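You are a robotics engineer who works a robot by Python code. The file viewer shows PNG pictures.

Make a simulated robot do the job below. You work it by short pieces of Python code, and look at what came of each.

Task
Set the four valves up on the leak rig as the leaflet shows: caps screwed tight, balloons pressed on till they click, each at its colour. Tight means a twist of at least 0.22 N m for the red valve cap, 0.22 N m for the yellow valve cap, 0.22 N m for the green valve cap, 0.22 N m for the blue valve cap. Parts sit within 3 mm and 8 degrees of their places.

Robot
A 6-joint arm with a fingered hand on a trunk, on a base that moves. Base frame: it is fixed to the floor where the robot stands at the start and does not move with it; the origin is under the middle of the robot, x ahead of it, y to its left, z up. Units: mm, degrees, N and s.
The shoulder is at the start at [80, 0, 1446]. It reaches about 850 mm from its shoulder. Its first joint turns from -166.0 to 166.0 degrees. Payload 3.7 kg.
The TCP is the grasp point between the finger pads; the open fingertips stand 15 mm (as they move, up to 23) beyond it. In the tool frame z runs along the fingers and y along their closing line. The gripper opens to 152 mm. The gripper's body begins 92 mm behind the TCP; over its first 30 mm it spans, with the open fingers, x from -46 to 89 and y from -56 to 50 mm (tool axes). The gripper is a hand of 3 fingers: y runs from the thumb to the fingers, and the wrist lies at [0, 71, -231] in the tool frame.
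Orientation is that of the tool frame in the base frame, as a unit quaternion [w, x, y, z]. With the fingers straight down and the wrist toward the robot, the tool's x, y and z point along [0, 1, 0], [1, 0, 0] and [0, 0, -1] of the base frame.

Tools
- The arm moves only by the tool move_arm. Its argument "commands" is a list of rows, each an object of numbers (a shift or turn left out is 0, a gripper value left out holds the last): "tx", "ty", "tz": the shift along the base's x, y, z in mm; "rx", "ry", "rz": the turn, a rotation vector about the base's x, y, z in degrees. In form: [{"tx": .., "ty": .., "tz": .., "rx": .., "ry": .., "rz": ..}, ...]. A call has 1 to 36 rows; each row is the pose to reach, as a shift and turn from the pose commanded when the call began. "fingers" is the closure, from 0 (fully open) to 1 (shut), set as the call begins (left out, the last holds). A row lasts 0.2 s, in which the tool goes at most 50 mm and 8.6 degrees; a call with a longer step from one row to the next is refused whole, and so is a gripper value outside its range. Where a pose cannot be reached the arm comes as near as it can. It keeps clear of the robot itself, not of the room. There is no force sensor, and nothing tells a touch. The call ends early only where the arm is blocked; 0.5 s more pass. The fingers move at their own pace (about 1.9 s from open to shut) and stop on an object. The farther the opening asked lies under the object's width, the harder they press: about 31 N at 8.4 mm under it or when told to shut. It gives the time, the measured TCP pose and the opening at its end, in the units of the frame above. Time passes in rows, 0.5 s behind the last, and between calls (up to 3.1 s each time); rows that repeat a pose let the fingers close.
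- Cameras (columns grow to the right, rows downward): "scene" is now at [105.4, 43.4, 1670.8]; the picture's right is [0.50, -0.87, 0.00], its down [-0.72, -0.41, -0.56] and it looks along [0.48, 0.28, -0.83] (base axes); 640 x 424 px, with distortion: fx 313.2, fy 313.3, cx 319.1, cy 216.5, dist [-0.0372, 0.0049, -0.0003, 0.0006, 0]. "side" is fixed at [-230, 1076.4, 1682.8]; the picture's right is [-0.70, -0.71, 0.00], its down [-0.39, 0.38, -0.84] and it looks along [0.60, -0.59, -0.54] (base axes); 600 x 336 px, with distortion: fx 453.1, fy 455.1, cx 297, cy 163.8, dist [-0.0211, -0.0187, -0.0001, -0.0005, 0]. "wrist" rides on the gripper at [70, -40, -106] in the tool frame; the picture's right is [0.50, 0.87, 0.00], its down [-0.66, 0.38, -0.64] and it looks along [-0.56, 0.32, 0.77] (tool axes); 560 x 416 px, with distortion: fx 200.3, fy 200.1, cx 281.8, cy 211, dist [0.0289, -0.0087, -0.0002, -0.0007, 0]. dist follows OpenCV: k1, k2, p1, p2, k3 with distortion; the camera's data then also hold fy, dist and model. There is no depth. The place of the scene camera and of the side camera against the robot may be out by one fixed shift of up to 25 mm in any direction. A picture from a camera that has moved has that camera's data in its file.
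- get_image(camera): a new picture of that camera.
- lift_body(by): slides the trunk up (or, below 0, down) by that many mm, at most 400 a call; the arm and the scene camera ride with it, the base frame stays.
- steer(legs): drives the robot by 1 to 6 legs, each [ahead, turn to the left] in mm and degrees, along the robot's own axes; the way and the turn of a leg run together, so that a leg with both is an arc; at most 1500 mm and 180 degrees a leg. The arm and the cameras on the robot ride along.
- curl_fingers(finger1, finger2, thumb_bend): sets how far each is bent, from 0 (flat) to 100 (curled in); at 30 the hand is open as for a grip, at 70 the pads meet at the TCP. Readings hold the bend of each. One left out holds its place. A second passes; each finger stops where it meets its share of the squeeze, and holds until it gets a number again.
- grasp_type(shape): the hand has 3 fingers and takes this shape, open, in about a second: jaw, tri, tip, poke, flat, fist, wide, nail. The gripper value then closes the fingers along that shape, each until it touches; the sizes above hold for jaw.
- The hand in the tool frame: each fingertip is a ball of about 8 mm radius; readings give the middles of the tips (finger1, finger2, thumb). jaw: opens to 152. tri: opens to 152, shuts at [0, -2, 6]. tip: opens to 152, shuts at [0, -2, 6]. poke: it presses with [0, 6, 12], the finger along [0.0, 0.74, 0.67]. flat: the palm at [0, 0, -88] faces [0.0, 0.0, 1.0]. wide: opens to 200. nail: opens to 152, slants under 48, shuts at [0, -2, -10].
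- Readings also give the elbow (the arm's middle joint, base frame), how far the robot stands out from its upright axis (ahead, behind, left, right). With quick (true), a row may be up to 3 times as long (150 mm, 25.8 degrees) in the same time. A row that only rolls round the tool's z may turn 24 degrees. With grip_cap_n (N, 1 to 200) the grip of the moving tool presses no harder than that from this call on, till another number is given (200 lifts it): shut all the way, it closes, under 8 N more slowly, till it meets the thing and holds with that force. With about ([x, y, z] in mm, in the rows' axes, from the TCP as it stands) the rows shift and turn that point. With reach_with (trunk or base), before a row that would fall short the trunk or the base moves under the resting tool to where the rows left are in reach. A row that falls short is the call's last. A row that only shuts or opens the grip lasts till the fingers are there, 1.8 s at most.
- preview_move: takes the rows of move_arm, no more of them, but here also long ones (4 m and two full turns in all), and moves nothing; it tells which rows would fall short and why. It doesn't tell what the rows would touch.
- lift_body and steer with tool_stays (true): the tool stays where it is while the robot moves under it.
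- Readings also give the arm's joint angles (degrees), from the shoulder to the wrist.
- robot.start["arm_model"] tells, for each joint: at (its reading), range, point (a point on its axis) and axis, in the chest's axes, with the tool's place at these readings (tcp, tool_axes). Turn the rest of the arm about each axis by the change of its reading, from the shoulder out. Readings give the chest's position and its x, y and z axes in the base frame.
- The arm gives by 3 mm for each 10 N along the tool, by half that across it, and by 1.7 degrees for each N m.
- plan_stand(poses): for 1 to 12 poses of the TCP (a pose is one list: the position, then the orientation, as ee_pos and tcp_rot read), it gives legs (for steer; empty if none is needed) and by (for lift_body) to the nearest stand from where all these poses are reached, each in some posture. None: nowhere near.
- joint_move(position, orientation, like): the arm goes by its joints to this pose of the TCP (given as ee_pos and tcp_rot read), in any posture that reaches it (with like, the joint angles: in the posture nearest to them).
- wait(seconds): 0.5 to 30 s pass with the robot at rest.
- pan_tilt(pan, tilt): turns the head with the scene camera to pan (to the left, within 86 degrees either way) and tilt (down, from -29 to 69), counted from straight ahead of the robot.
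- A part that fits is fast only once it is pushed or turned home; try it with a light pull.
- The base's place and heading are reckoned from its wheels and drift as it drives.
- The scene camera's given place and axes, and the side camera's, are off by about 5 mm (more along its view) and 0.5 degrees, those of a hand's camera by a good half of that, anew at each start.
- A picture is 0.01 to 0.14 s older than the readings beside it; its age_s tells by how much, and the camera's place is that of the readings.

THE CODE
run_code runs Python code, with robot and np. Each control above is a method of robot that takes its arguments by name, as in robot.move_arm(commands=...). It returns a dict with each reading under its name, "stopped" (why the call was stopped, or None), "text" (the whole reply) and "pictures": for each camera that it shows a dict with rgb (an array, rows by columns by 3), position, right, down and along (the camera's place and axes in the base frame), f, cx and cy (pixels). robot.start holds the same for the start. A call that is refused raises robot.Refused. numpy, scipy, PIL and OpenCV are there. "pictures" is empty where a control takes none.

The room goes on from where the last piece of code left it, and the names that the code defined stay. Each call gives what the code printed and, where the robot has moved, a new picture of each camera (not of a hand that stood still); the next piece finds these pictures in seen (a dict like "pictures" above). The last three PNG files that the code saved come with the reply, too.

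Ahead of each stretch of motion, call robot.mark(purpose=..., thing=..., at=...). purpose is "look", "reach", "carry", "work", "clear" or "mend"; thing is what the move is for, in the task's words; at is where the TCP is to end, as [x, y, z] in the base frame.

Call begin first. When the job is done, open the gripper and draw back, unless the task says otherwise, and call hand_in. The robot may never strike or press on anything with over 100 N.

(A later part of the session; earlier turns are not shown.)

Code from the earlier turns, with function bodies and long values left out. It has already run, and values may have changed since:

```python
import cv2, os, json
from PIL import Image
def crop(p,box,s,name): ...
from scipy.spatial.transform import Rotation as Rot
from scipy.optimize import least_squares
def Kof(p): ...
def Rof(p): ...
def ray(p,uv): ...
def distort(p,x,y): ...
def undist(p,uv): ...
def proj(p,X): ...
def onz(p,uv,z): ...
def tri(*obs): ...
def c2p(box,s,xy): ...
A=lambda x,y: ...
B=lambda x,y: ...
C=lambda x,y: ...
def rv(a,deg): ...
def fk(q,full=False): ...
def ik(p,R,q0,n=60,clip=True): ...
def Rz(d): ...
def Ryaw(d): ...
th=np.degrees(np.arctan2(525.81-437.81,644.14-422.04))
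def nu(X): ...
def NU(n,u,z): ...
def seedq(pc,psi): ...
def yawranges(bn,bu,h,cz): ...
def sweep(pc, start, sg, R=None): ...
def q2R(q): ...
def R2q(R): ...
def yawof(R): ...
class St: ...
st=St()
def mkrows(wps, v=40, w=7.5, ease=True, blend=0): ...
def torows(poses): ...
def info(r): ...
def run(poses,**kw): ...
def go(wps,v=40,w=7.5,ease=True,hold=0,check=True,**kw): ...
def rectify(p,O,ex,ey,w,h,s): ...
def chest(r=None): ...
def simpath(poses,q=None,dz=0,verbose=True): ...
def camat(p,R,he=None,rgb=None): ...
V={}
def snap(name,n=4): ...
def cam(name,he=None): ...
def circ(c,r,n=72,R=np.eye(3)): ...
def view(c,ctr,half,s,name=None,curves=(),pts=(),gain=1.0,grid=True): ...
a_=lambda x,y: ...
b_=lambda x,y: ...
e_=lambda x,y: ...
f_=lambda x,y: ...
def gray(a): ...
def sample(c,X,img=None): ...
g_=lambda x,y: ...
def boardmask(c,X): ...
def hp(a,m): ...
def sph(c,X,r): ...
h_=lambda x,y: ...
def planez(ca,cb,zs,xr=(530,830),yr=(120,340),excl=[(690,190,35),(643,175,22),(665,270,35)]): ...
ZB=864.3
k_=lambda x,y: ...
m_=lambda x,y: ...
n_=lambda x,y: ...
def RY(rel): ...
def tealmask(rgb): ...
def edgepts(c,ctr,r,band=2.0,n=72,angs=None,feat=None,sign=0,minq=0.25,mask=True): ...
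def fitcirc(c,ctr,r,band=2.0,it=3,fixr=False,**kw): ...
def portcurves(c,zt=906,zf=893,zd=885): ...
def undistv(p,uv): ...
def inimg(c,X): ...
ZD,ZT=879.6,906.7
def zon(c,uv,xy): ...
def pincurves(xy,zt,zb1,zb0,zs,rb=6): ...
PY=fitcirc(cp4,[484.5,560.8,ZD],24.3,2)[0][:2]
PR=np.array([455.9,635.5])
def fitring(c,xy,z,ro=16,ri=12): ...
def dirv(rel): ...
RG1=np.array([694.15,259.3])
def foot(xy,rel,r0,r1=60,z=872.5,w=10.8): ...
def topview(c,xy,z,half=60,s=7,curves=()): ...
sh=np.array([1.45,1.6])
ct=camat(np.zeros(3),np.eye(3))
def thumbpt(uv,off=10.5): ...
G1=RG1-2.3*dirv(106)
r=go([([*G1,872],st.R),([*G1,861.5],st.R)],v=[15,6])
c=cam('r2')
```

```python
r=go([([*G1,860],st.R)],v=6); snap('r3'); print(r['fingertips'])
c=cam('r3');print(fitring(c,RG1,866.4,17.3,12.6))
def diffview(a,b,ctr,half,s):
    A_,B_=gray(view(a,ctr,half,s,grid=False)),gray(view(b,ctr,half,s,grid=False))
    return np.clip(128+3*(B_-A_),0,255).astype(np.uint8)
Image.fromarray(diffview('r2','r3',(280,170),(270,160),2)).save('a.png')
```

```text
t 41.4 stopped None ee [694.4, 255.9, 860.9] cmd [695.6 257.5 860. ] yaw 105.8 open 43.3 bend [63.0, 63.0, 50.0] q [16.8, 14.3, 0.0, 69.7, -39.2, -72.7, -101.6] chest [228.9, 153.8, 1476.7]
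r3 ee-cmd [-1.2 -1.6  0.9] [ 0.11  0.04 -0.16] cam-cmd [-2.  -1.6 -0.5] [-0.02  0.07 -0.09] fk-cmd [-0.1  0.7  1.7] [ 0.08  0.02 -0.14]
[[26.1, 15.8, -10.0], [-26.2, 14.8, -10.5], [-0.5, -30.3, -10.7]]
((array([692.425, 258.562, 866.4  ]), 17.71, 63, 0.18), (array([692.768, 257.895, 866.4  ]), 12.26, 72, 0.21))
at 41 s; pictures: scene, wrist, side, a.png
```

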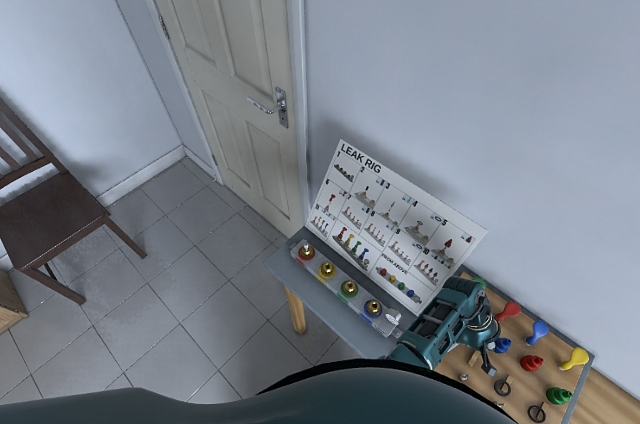

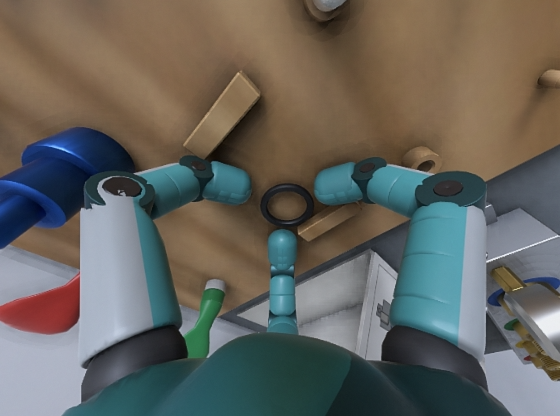

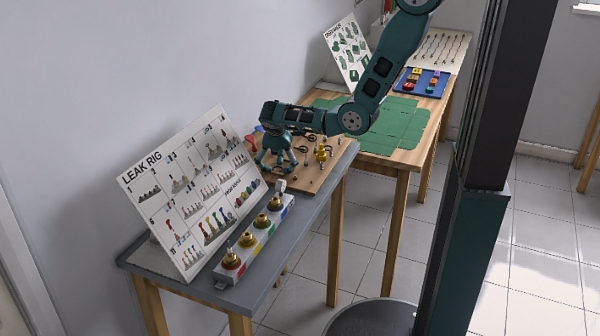

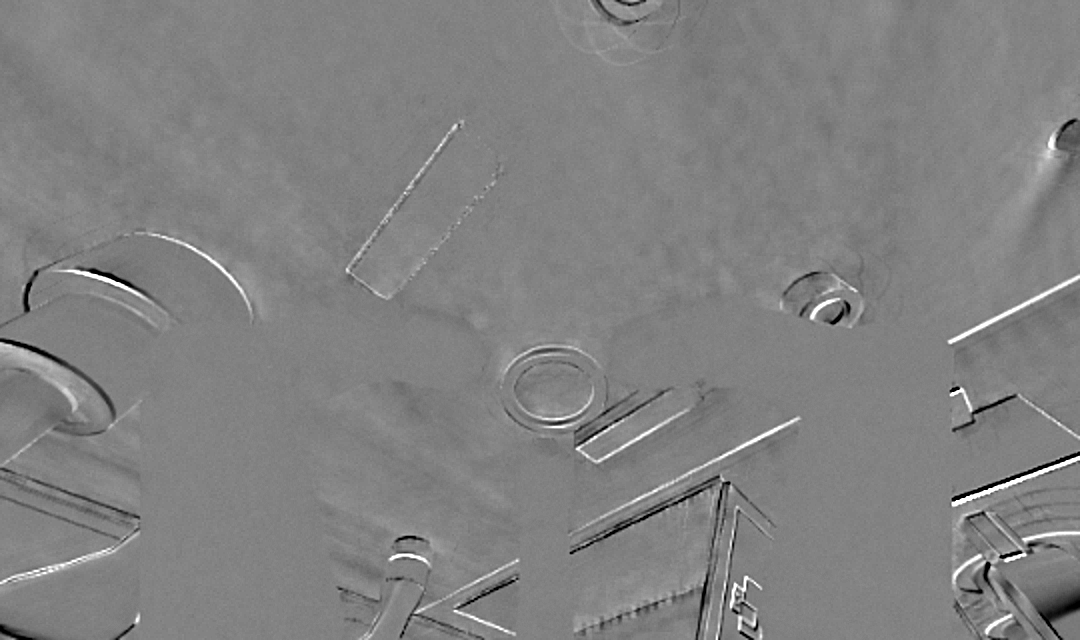

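```python
r=run([(st.p,st.R)]*2,fingers=1.0,grip_cap_n=5); snap('r4'); print(r['fingertips'])
c=cam('r4');print(fitring(c,G1,866.4,17.3,12.6))
view('r4',(282,200),(60,50),9,'a.png',gain=1.3,curves=[sph(c,st.p+st.R@t,8) for t in V['r4']['tips']]+[circ([*G1,866.4],15)])
```

```text
t 43.1 stopped None ee [694.0, 255.8, 861.0] cmd [695.6 257.5 860. ] yaw 105.8 open 27.9 bend [68.0, 67.0, 56.0] q [16.8, 14.3, 0.0, 69.8, -39.2, -72.7, -101.7] chest [228.7, 153.7, 1476.8]
r4 ee-cmd [-1.6 -1.7  1. ] [ 0.11  0.04 -0.16] cam-cmd [-2.3 -1.6 -0.3] [ 0.01  0.1  -0.08] fk-cmd [0.3 0.8 2.3] [ 0.07 -0.02 -0.06]
[[21.2, 11.6, -9.7], [-21.2, 12.1, -10.0], [-0.4, -19.1, -10.5]]
((array([692.927, 259.204, 866.4  ]), 16.85, 34, 0.15), (array([693.244, 258.672, 866.4  ]), 13.74, 35, 0.1))
a.png origin (222, 150) scale 9
at 43 s; pictures: scene, wrist, side, a.png
```

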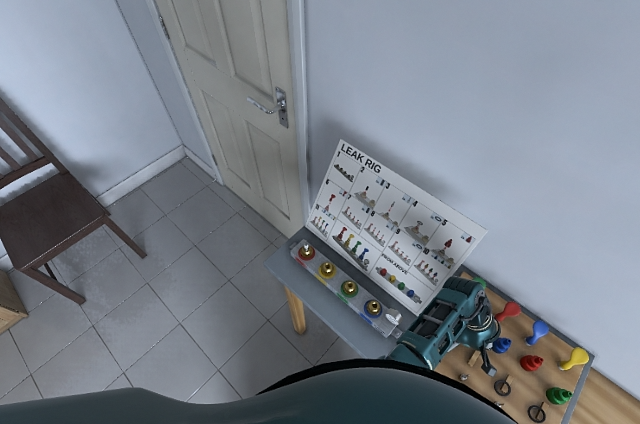

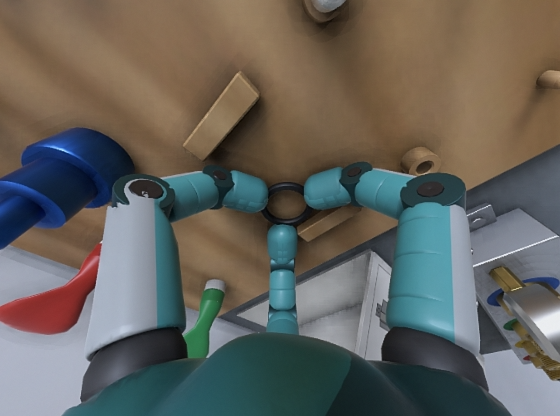

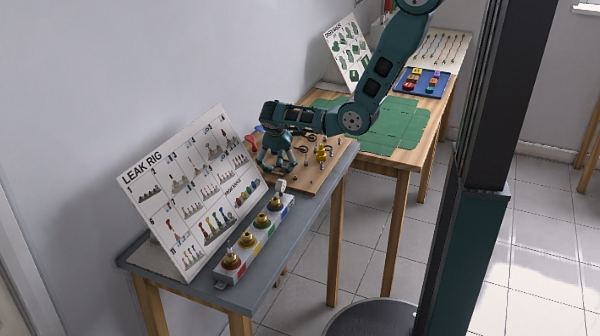

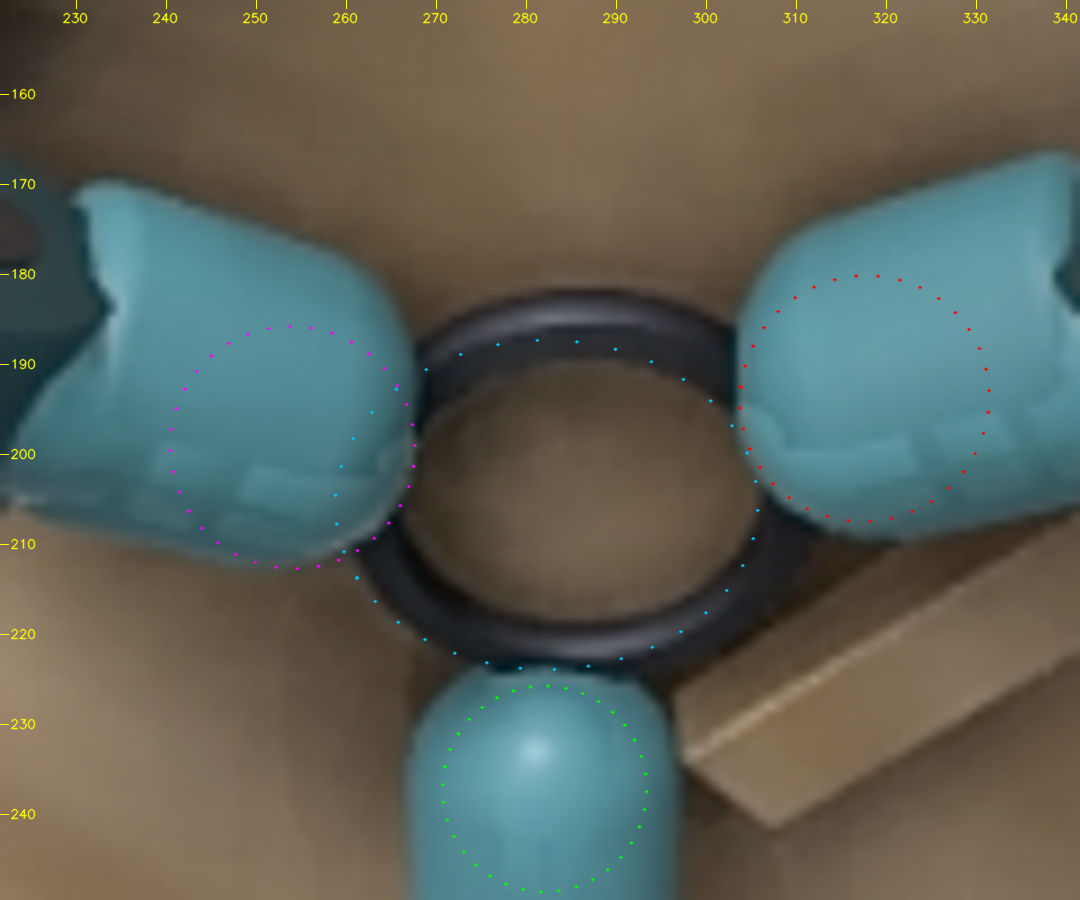

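```python
robot.mark(purpose='carry',thing='O-ring onto the red port',at=[*PR,888])
r=go([([*G1,890],st.R)],v=8); snap('r5'); print(r['fingertips'])
c=cam('r5')
view('r5',(282,190),(60,60),8,'a.png',gain=1.3,curves=[sph(c,st.p+st.R@t,8) for t in V['r5']['tips']]+[circ([*G1,896.4],15)])
```

```text
t 44.4 stopped None ee [693.5, 257.7, 890.9] cmd [695.6 257.5 890. ] yaw 105.8 open 28.1 bend [67.0, 67.0, 56.0] q [16.7, 13.2, 0.0, 77.7, -38.1, -78.2, -106.1] chest [228.8, 153.8, 1476.7]
r5 ee-cmd [-2.1  0.2  0.9] [ 0.11  0.04 -0.16] cam-cmd [-1.4 -0.9 -0.2] [ 0.01  0.09 -0.23] fk-cmd [-1.2  0.9  0.8] [ 0.01  0.12 -0.06]
[[20.0, 12.1, -10.2], [-21.2, 12.1, -10.0], [-0.2, -19.9, -11.2]]
a.png origin (222, 130) scale 8
at 44 s; pictures: scene, wrist, side, a.png
```

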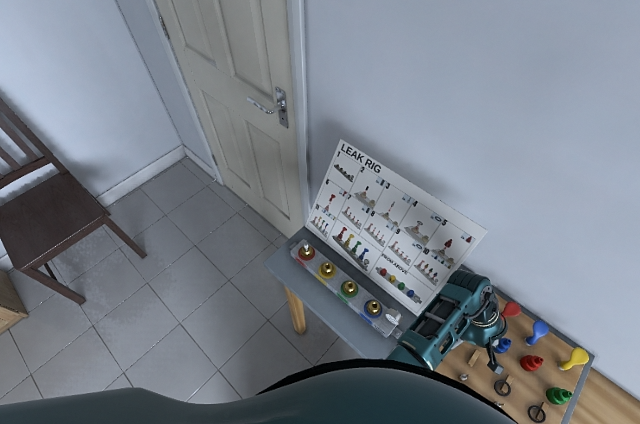

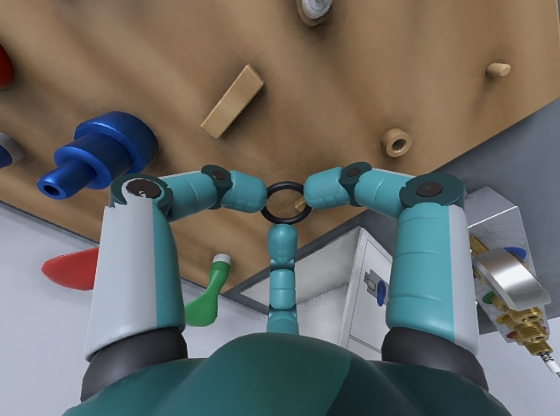

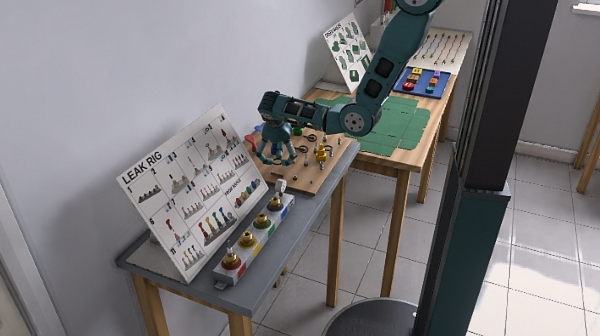

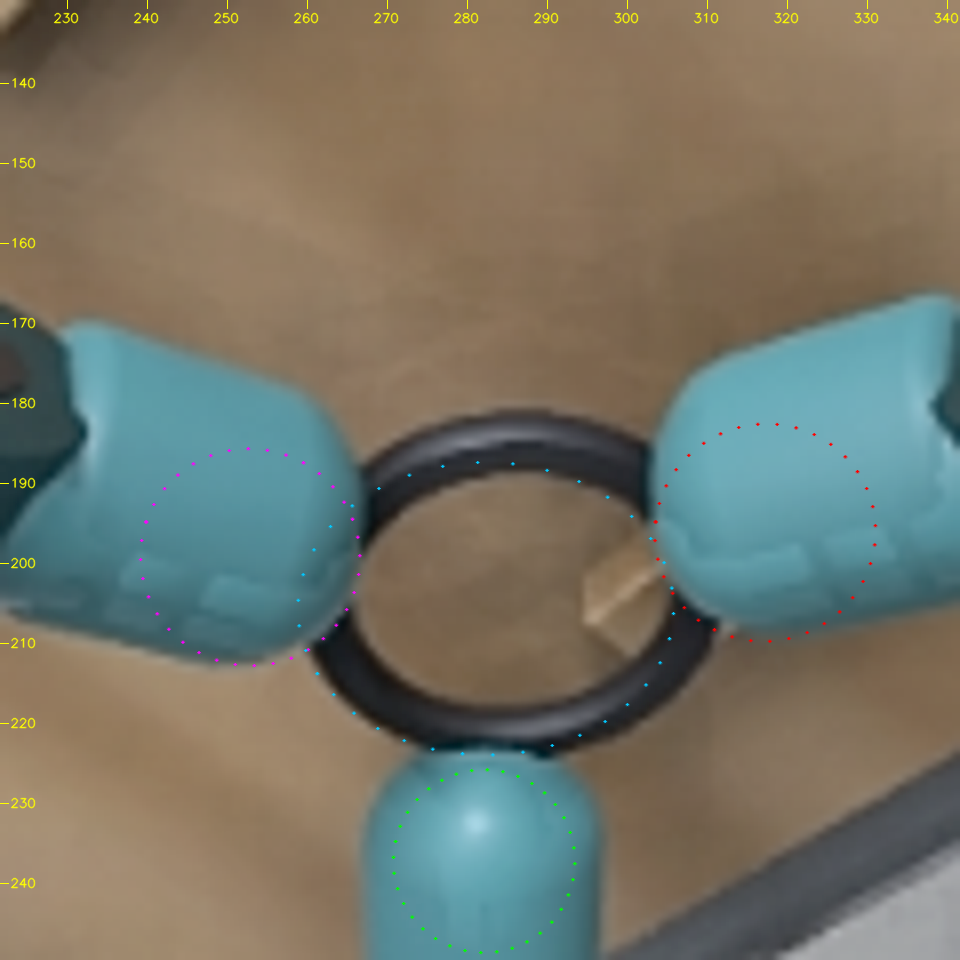

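```python
lum=lambda col:np.log(col.sum(-1)+20)
def ringedges(c,ctr,ro=17.3,ri=12.6,band=1.6):
    Eo=edgepts(c,ctr,ro,band,feat=lum,sign=1,n=120,minq=0.5);Ei=edgepts(c,ctr,ri,band,feat=lum,sign=-1,n=120,minq=0.5)
    return np.vstack([Eo,Ei])
def torusres(c,E,ctr,tilt,R,r):
    C_=circ(ctr,R,360,Rot.from_rotvec(np.radians([tilt[0],tilt[1],0])).as_matrix())-c['position']
    D=E-c['position'];D/=np.linalg.norm(D,axis=1)[:,None]
    d2=(C_**2).sum(1)[None]-(D@C_.T)**2
    return np.sqrt(d2.min(1))-r
def fittorus(c,ctr,free='xyz',R=15.0,r=2.2,verbose=True,it=2):
    x=np.array([*ctr,0,0,R,r],float);idx=[i for i,k in enumerate('xyzabRr') if k in free]
    for k in range(it):
        E=ringedges(c,x[:3],band=2.0 if k==0 else 1.5)
        def f(v):
            y=x.copy();y[idx]=v;return torusres(c,E,y[:3],y[3:5],y[5],y[6])
        s=least_squares(f,x[idx],loss='cauchy',f_scale=0.12,diff_step=None,x_scale=1);x[idx]=s.x
    if verbose: print(free,x.round(2),len(E),np.median(abs(s.fun)).round(3))
    return x
for nm in ('n1','n3','r1','r2'):
    fittorus(cam(nm),[693.3,258.3,866.5],'xyRr')
c=cam('r5')
for fr,z in (('xyr',894.4),('xyr',895.4),('xyzr',894.4),('xyzabr',894.4)):
    x=fittorus(c,onz(c,(286,203),z),fr);print('   tool',st.R.T@(x[:3]-st.p))
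```

```text
xyRr [692.43 257.5  866.5    0.     0.    14.87   2.25] 221 0.122
xyRr [692.91 257.72 866.5    0.     0.    14.99   2.25] 205 0.074
xyRr [694.1  259.3  866.5    0.     0.    14.99   2.27] 210 0.087
xyRr [693.08 258.42 866.5    0.     0.    14.89   2.27] 205 0.087
xyr [693.61 257.65 894.4    0.     0.    15.     2.17] 137 0.142
   tool [ 1.435  1.328 -4.4  ]
xyr [693.32 256.76 895.4    0.     0.    15.     2.15] 136 0.152
   tool [ 2.205  0.794 -5.4  ]
xyzr [693.65 257.76 894.24   0.     0.    15.     2.18] 138 0.155
   tool [ 1.333  1.383 -4.241]
xyzabr [693.01 256.96 895.51  -2.21  -1.95  15.     2.19] 131 0.076
   tool [ 2.328  1.144 -5.509]
at 44 s; pictures: none, as the robot has not moved
```

```python
for nm in ('p4','n4','n6'):
    c=cam(nm);xy=fitcirc(c,[*PR,ZD],24.3,2.5)[0][:2]
    xy2=fitcirc(c,[*PY,ZD],24.3,2.5)[0][:2]
    print(nm,xy,xy2)
c=cam('n6');xy=fitcirc(c,[*PR,ZD],24.3,2.5)[0][:2];c2_=cam('p3');xy2=fitcirc(c2_,[*PY,ZD],24.3,2.5)[0][:2]
mk=lambda xy,zf:[circ([*xy,ZD+.3],17.8),circ([*xy,zf],17.8),circ([*xy,zf],12.3),circ([*xy,ZT-1.2],12.3),circ([*xy,ZT],11)]
Image.fromarray(np.hstack([view('n6',[*xy,895],28,12,gain=1.6,curves=mk(xy,891.5)),view('p3',[*xy2,893],42,8,gain=1.6,curves=mk(xy2,891.5))])).save('a.png')
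```

```text
p4 [455.451 636.513] [484.622 561.554]
n4 [455.948 635.419] [484.486 560.564]
n6 [456.644 635.596] [484.876 561.014]
at 44 s; pictures: a.png
```

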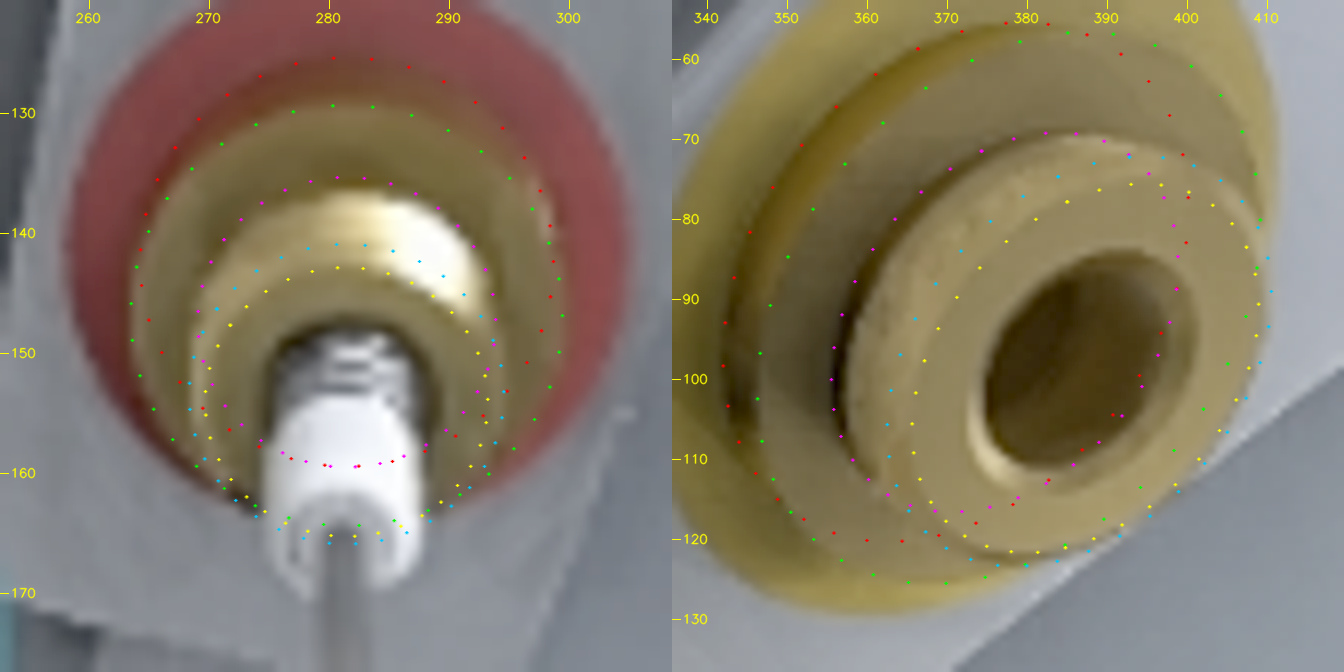

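```python
ROFF=np.array([1.7,1.4,-4.6])
def tcpfor(X,R,off): return np.array(X,float)-R@off
Rp=RY(150)
T=tcpfor([*PR,960],Rp,ROFF)
wp=[([*G1,930],RY(106)),([640,340,995],RY(118)),([480,590,985],RY(146)),([*T[:2],972],Rp),(T,Rp)]
r=go(wp,v=[25,35,40,30,15]); snap('r6'); print(r['fingertips'])
c=cam('r6');f=fitcirc(c,[*PR,ZD],24.3,2.5);print(f)
for fr in ('xyr','xyzr','xyzabr'):
    x=fittorus(c,st.p+st.R@ROFF,fr);print('   tool',st.R.T@(x[:3]-st.p))
view('r6',(282,180),(60,60),8,'a.png',gain=1.3,curves=[circ(f[0],24.3),circ(x[:3],15)])
```

```text
t 48.3 stopped None ee [456.5, 635.6, 956.8] cmd [457.5 637.  955.4] yaw 150.0 open 28.9 bend [68.0, 68.0, 56.0] q [-44.0, 28.2, 0.0, 68.1, -40.1, -92.8, -96.5] chest [228.6, 153.6, 1476.8]
r6 ee-cmd [-1.  -1.4  1.4] [-0.09 -0.07  0.04] cam-cmd [-2.1 -2.3 -0.6] [-0.01 -0.03  0.03] fk-cmd [-0.2 -0.   0.6] [-0.03 -0.11 -0.04]
[[20.0, 12.1, -10.2], [-20.2, 11.9, -10.1], [-0.2, -19.9, -11.2]]
(array([455.362, 635.184, 879.6  ]), 24.42, 72, 0.1)
xyr [456.11 635.93 960.     0.     0.    15.     2.13] 137 0.095
   tool [ 1.247  1.25  -4.6  ]
xyzr [456.28 635.47 960.55   0.     0.    15.     2.14] 137 0.082
   tool [ 1.677  1.022 -5.148]
xyzabr [456.21 635.22 960.79   0.25  -1.34  15.     2.13] 137 0.068
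   tool [ 1.928  1.05  -5.392]
a.png origin (222, 120) scale 8
at 48 s; pictures: scene, wrist, side, a.png
```

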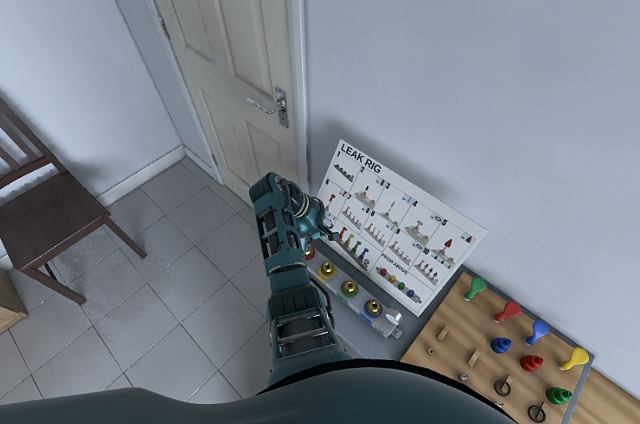

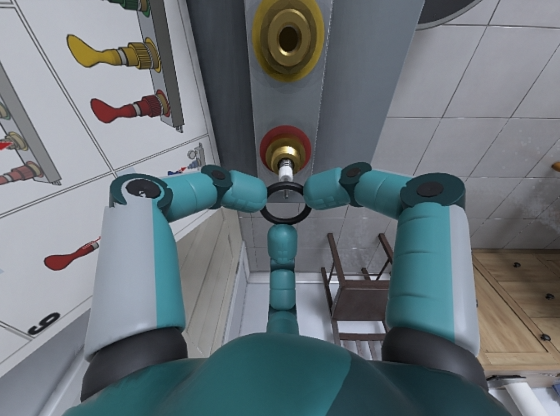

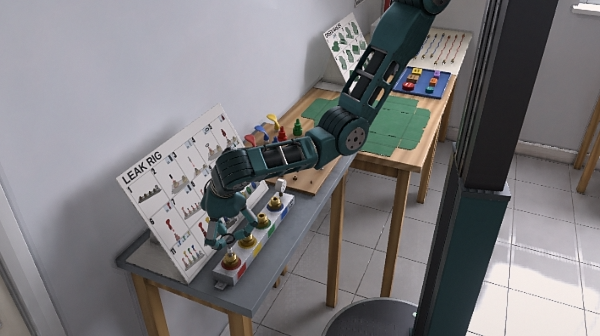

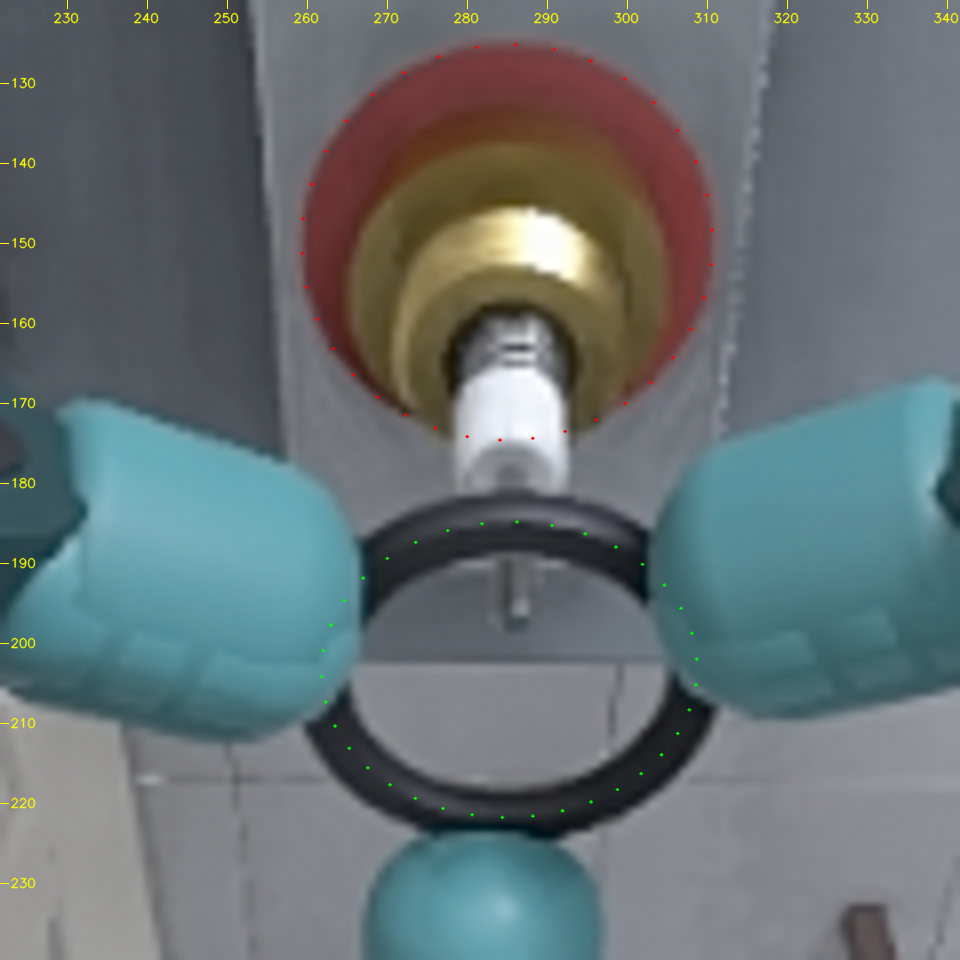

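```python
ROFF=np.array([1.6,1.05,-5.0]); Pn=f[0][:2]
r=go([(tcpfor([*Pn,950],Rp,ROFF),Rp),(tcpfor([*Pn,911.5],Rp,ROFF),Rp)],v=15); snap('r7')
c=cam('r7');f=fitcirc(c,[*Pn,ZD],24.3,2.5,angs=np.arange(-160,20,3)+th);print(f)
x=fittorus(c,st.p+st.R@ROFF,'xyr');print('   tool',st.R.T@(x[:3]-st.p))
view('r7',(285,190),(50,50),10,'a.png',gain=1.5,curves=[circ(f[0],24.3),circ(x[:3],15),circ([*f[0][:2],ZT-1],12.3)])
```

```text
t 49.7 stopped None ee [455.2, 635.9, 907.4] cmd [456.6 636.6 906.5] yaw 150.0 open 28.9 bend [68.0, 68.0, 56.0] q [-44.2, 29.5, 0.0, 55.3, -40.3, -84.0, -88.9] chest [228.6, 154.1, 1476.7]
r7 ee-cmd [-1.4 -0.7  0.9] [-0.09 -0.07  0.04] cam-cmd [-1.3 -1.2 -0.8] [-0.02 -0.14  0.04] fk-cmd [-0.9  1.1  1.3] [ 0.09 -0.12  0.03]
(array([455.334, 635.168, 879.6  ]), 24.54, 50, 0.08)
xyr [455.28 635.28 911.5    0.     0.    15.     2.11] 125 0.095
   tool [ 1.517  1.141 -5.   ]
a.png origin (235, 140) scale 10
at 50 s; pictures: scene, wrist, side, a.png
```

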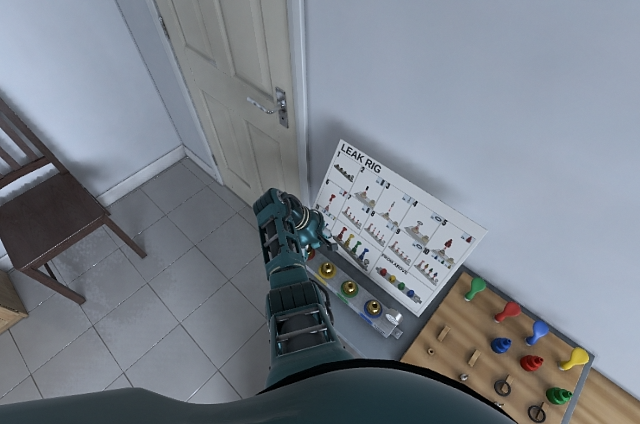

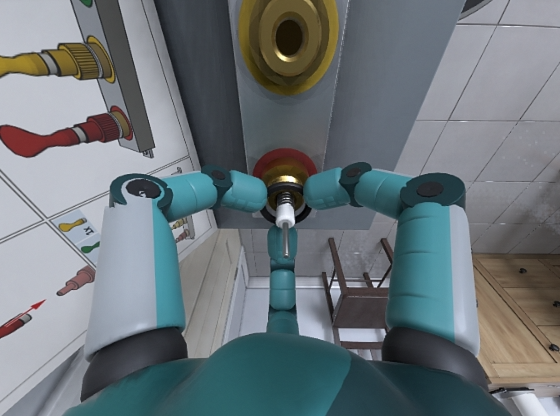

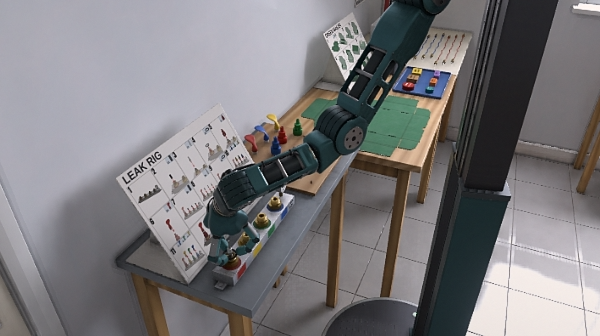

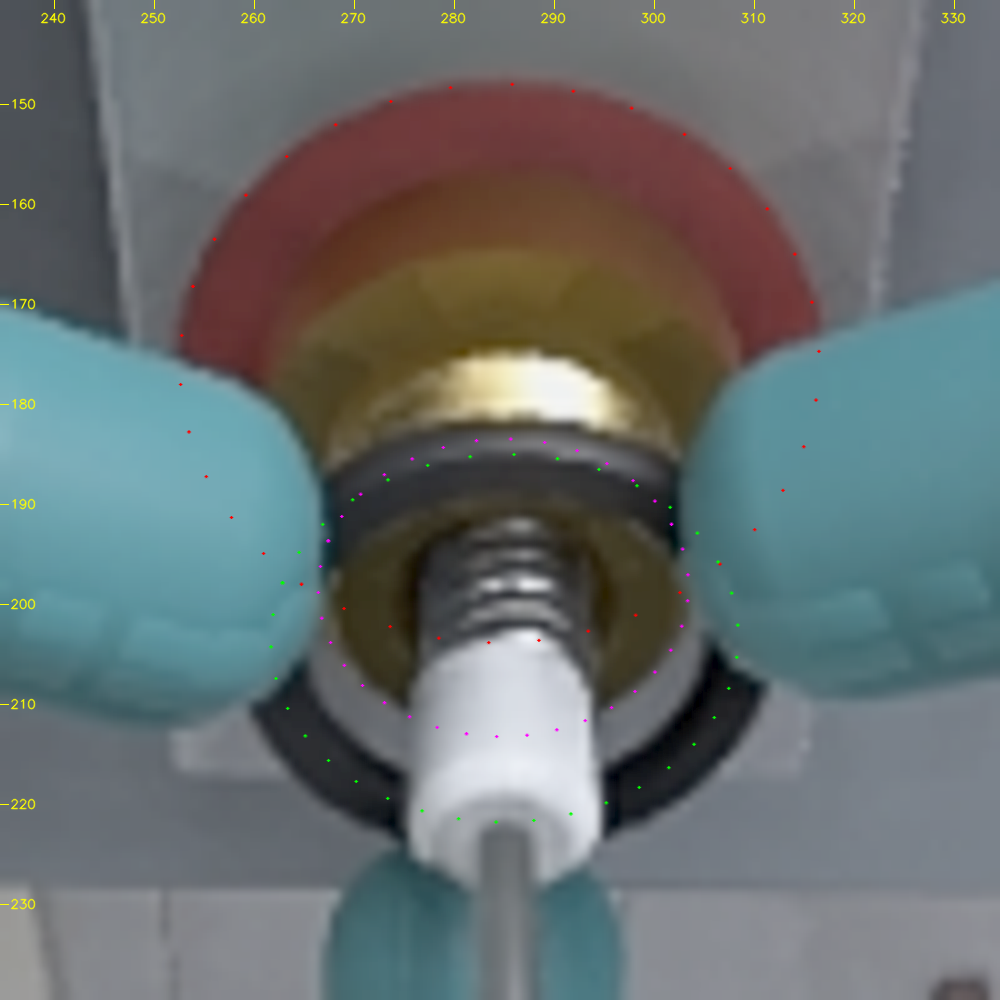

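```python
r=go([(tcpfor([*Pn,894],Rp,ROFF),Rp)],v=5); snap('r8'); print(r['fingertips'])
c=cam('r8');f=fitcirc(c,[*Pn,ZD],24.3,2.5,angs=np.arange(-150,-30,3)+th,fixr=True);print(f)
view('r8',(285,195),(50,50),10,'a.png',gain=1.5,curves=[circ([*Pn,ZD],24.4),circ([*Pn,894],15),circ([*Pn,ZT-1],12.3)])
```

```text
t 51.2 stopped None ee [455.7, 635.9, 890.8] cmd [456.6 636.6 889. ] yaw 150.0 open 27.9 bend [68.0, 68.0, 56.0] q [-44.0, 30.4, 0.0, 49.9, -40.6, -80.5, -86.1] chest [228.1, 153.9, 1476.2]
r8 ee-cmd [-0.9 -0.7  1.8] [ 0.16 -0.01  0.04] cam-cmd [-2.2 -1.4  2.3] [ 0.05 -0.08 -0.02] fk-cmd [ 0.1 -0.4  1.4] [ 0.07 -0.02 -0.03]
[[20.0, 12.1, -10.2], [-20.2, 11.9, -10.1], [-0.2, -19.9, -11.2]]
(array([454.93 , 635.115, 879.6  ]), 24.3, 35, 0.01)
a.png origin (235, 145) scale 10
at 51 s; pictures: scene, wrist, side, a.png
```

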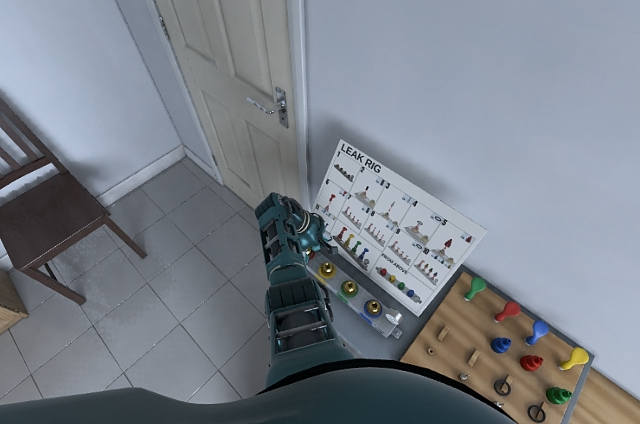

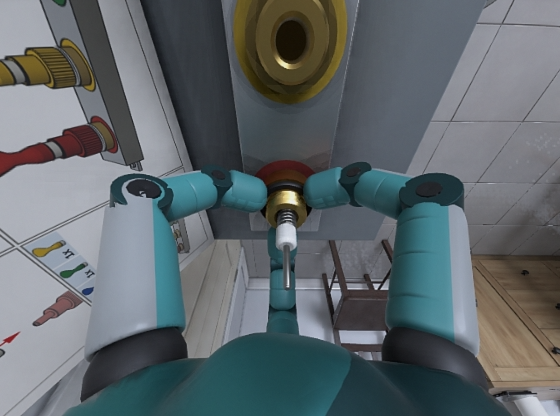

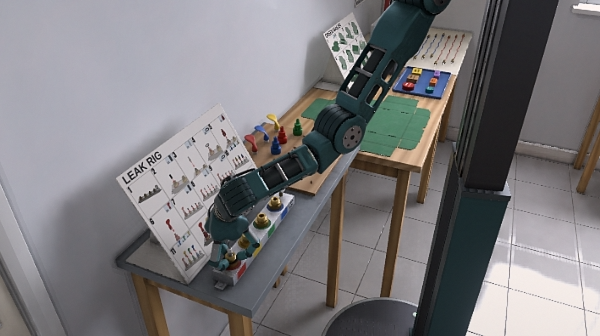

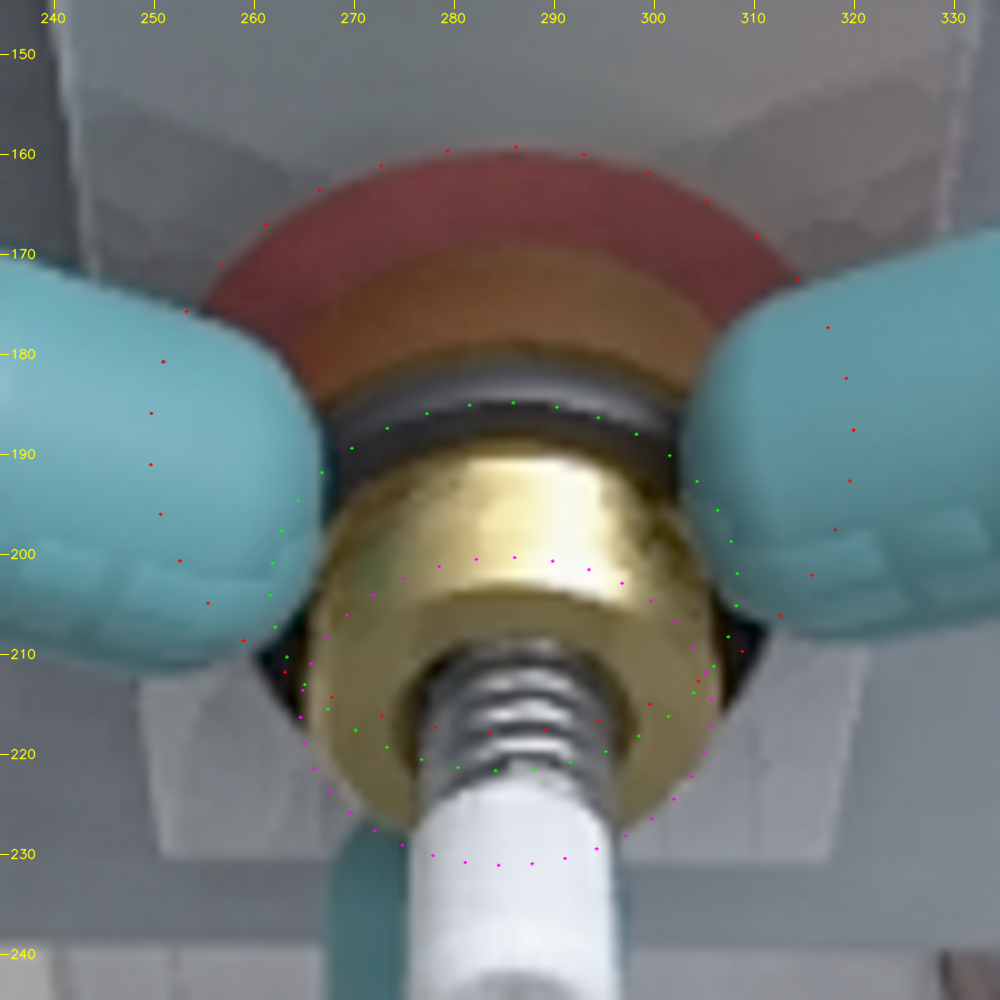

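```python
robot.mark(purpose='clear',thing='O-ring on the red port',at=[*PR,975])
r=run([(st.p,st.R)]*2+mkrows([([*st.p[:2],975],st.R)],v=25),fingers=0.70); snap('r9')
c=cam('r9');f=fitcirc(c,[*PR,ZD],24.3,2.5);print(f);xy=f[0][:2]
view('r9',(284,160),(40,40),10,'a.png',gain=1.3,curves=[circ([*xy,ZD],24.3),circ([*xy,893.3],15),circ([*xy,926.7],5.5),circ([*xy,949.7],1.6)])
Image.fromarray(np.hstack([view('r5',(95,152),(70,55),6,gain=1.5),view('r1',(110,152),(70,55),6,gain=1.5)])).save('b.png')
crop(seen['scene'],(440,260,610,424),6,'c.png')
```

```text
t 53.8 stopped None ee [455.0, 635.1, 976.3] cmd [456.6 636.6 975. ] yaw 150.0 open 47.5 bend [62.0, 62.0, 49.0] q [-44.1, 28.0, 0.0, 72.9, -40.3, -96.3, -99.3] chest [228.3, 154.4, 1476.1]
r9 ee-cmd [-1.6 -1.5  1.3] [ 0.07 -0.09  0.04] cam-cmd [-1.7 -1.8  0.2] [ 0.07 -0.11 -0.05] fk-cmd [-0.4 -0.3  0.8] [ 0.1  -0.1  -0.06]
(array([455.662, 635.491, 879.6  ]), 24.34, 72, 0.12)
a.png origin (244, 120) scale 10
at 54 s; pictures: scene, wrist, side, a.png, b.png, c.png
```

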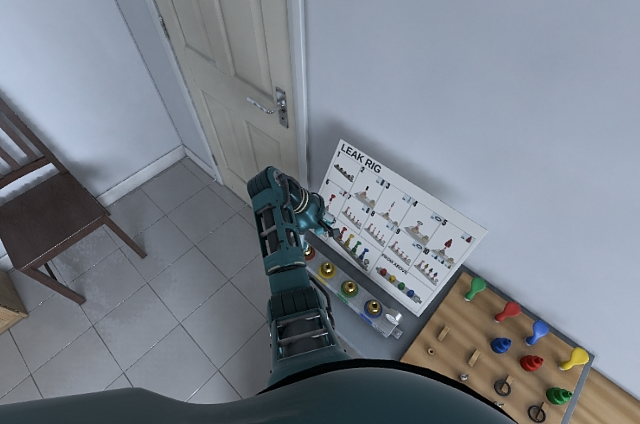

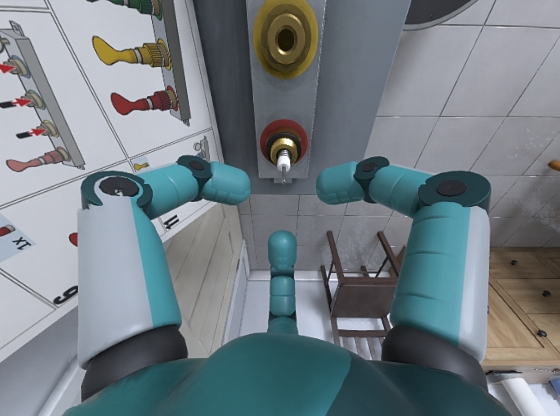

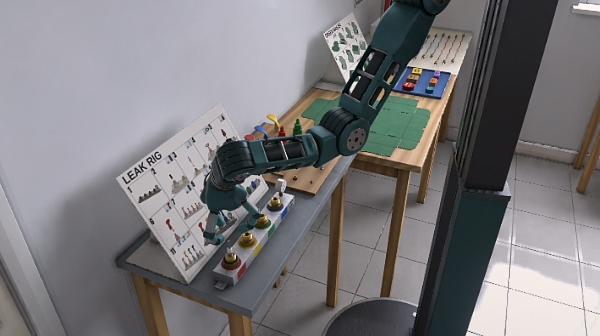

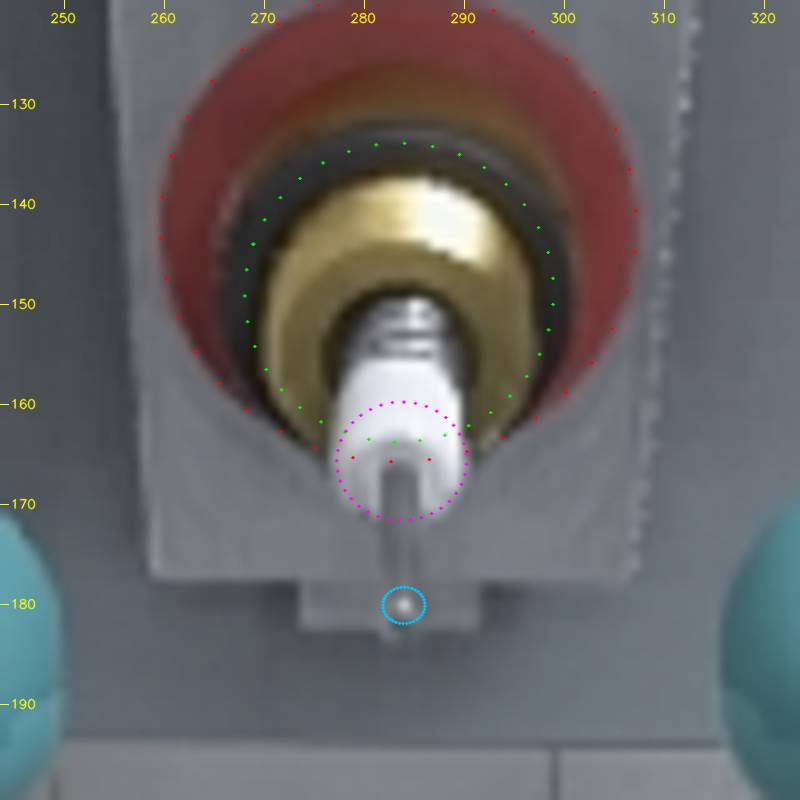

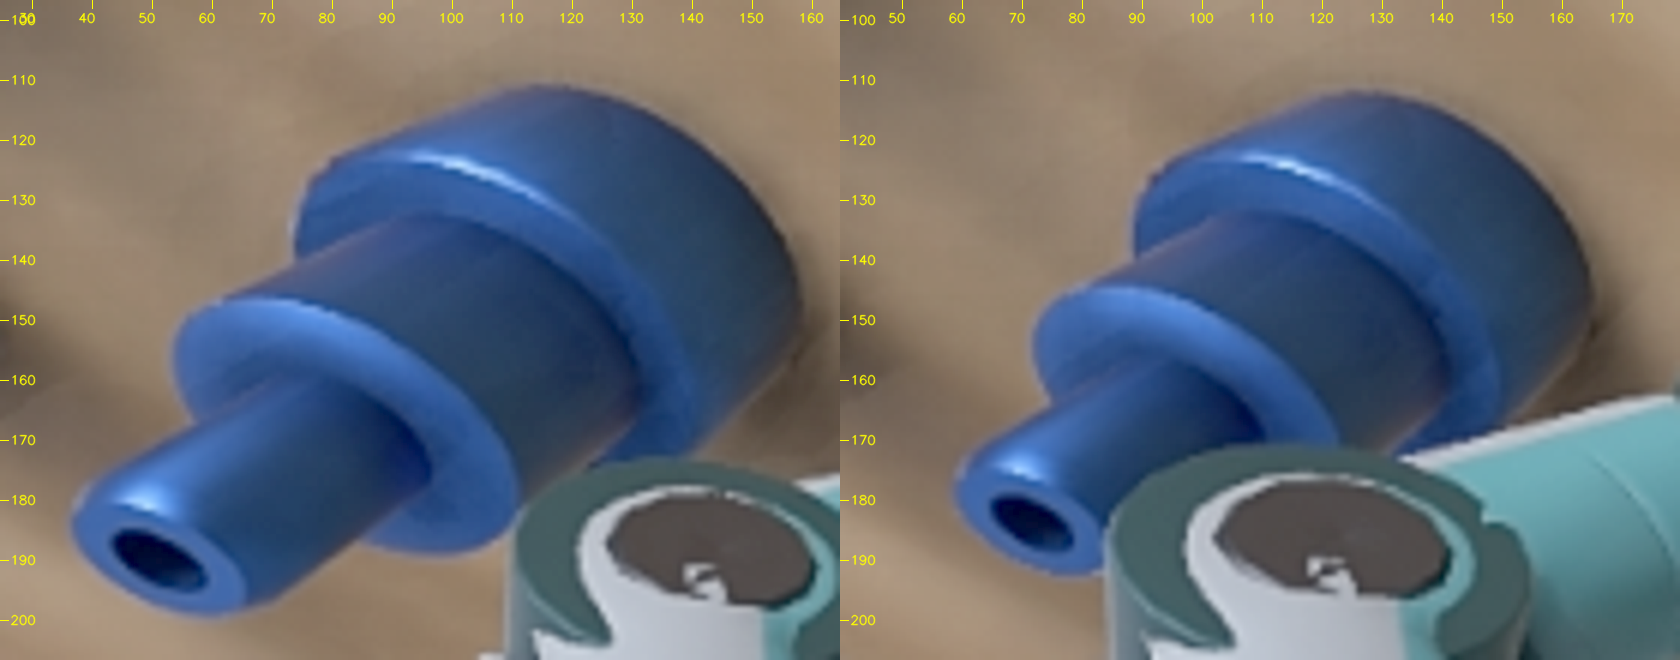

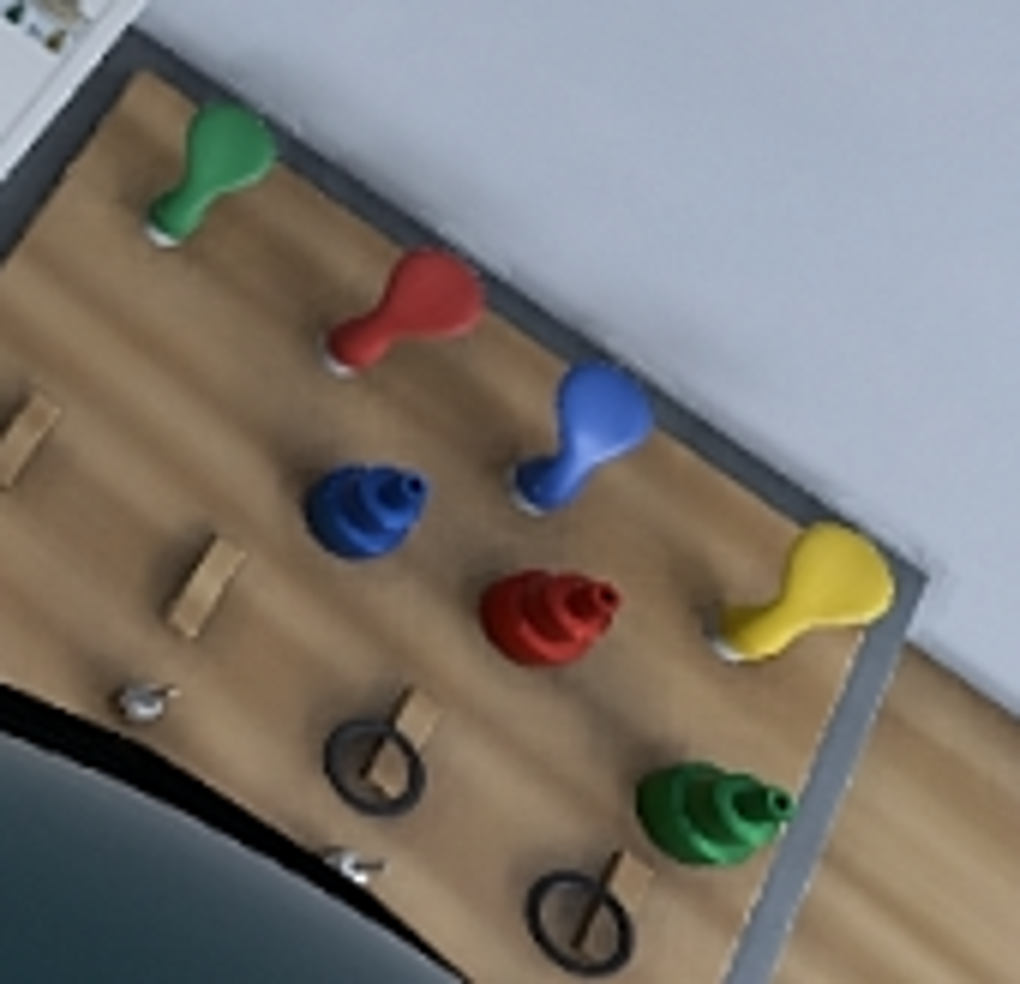

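```python
c5_=cam('r5');cr1=cam('r1')
bluef=lambda col:(col[...,0]-col[...,2])/(col.sum(-1)+20)*100
camd=np.degrees(np.arctan2(*(c5_['position'][:2]-np.array([786,191]))[::-1]))
f=fitcirc(c5_,onz(c5_,(121,139),ZB),18,3,angs=camd+np.arange(-70,70,4),feat=bluef,sign=1);print(f)
f2=fitcirc(cr1,f[0],18,3,angs=camd+np.arange(-70,70,4),feat=bluef,sign=1);print(f2)
CB=f[0][:2]
print(zon(c5_,(51.2,190),CB),zon(cr1,(71.5,183.8),f2[0][:2]))
def capcurves(xy,z0,h=(24,44,63),r=(18,12,5.8)):
    return [circ([*xy,z0],r[0]),circ([*xy,z0+h[0]],r[0]),circ([*xy,z0+h[0]],r[1]),circ([*xy,z0+h[1]],r[1]),circ([*xy,z0+h[1]],r[2]),circ([*xy,z0+h[2]],r[2])]
view('r5',(98,155),(70,55),9,'a.png',gain=1.5,curves=capcurves(CB,ZB))
S3=seen['scene']; s_=lambda x,y:c2p((440,260),6,(x,y))
for n,uv,z in [('capB top',(413,487),ZB+63),('capR top',(606,600),ZB+63),('capG top',(777,803),ZB+63),('ridge2 far',(230,546),872.5),('ridge2 near',(182,626),872.5),('ring2',(373,767),872),('ring3',(580,923),872),('bG',(165,229),ZB+4),('bR',(341,357),ZB+4),('bB',(533,496),ZB+4),('bY',(731,642),ZB+4)]:
    X=onz(S3,s_(*uv),z);print(n,X,nu(X))
print(nu([*CB,0]))
```

```text
(array([776.223, 191.232, 864.3  ]), 17.16, 22, 0.07)
(array([776.14 , 191.247, 864.3  ]), 16.11, 34, 0.1)
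(array([776.226, 191.194, 922.642]), 0.04) (array([776.092, 191.748, 923.59 ]), 0.5)
a.png origin (28, 100) scale 9
capB top [767.623 201.015 927.3  ] [787.692 -95.88  927.3  ]
capR top [805.155 135.016 927.3  ] [ 798.274 -171.063  927.3  ]
capG top [808.707  54.664 927.3  ] [ 771.978 -247.074  927.3  ]
ridge2 far [714.742 214.391 872.5  ] [743.457 -63.965 872.5  ]
ridge2 near [676.025 199.059 872.5  ] [701.815 -63.957 872.5  ]
ring2 [710.258 123.959 872.   ] [ 705.977 -146.386  872.   ]
ring3 [743.967  46.787 872.   ] [ 708.889 -230.548  872.   ]
bG [783.254 334.79  868.3  ] [851.501  22.731 868.3  ]
bR [815.218 253.673 868.3  ] [851.337 -64.456 868.3  ]
bB [848.091 171.04  868.3  ] [ 851.461 -153.388  868.3  ]
bY [879.043  90.53  868.3  ] [ 850.58  -239.638  868.3  ]
[ 792.084 -108.142    0.   ]
at 54 s; pictures: a.png
```

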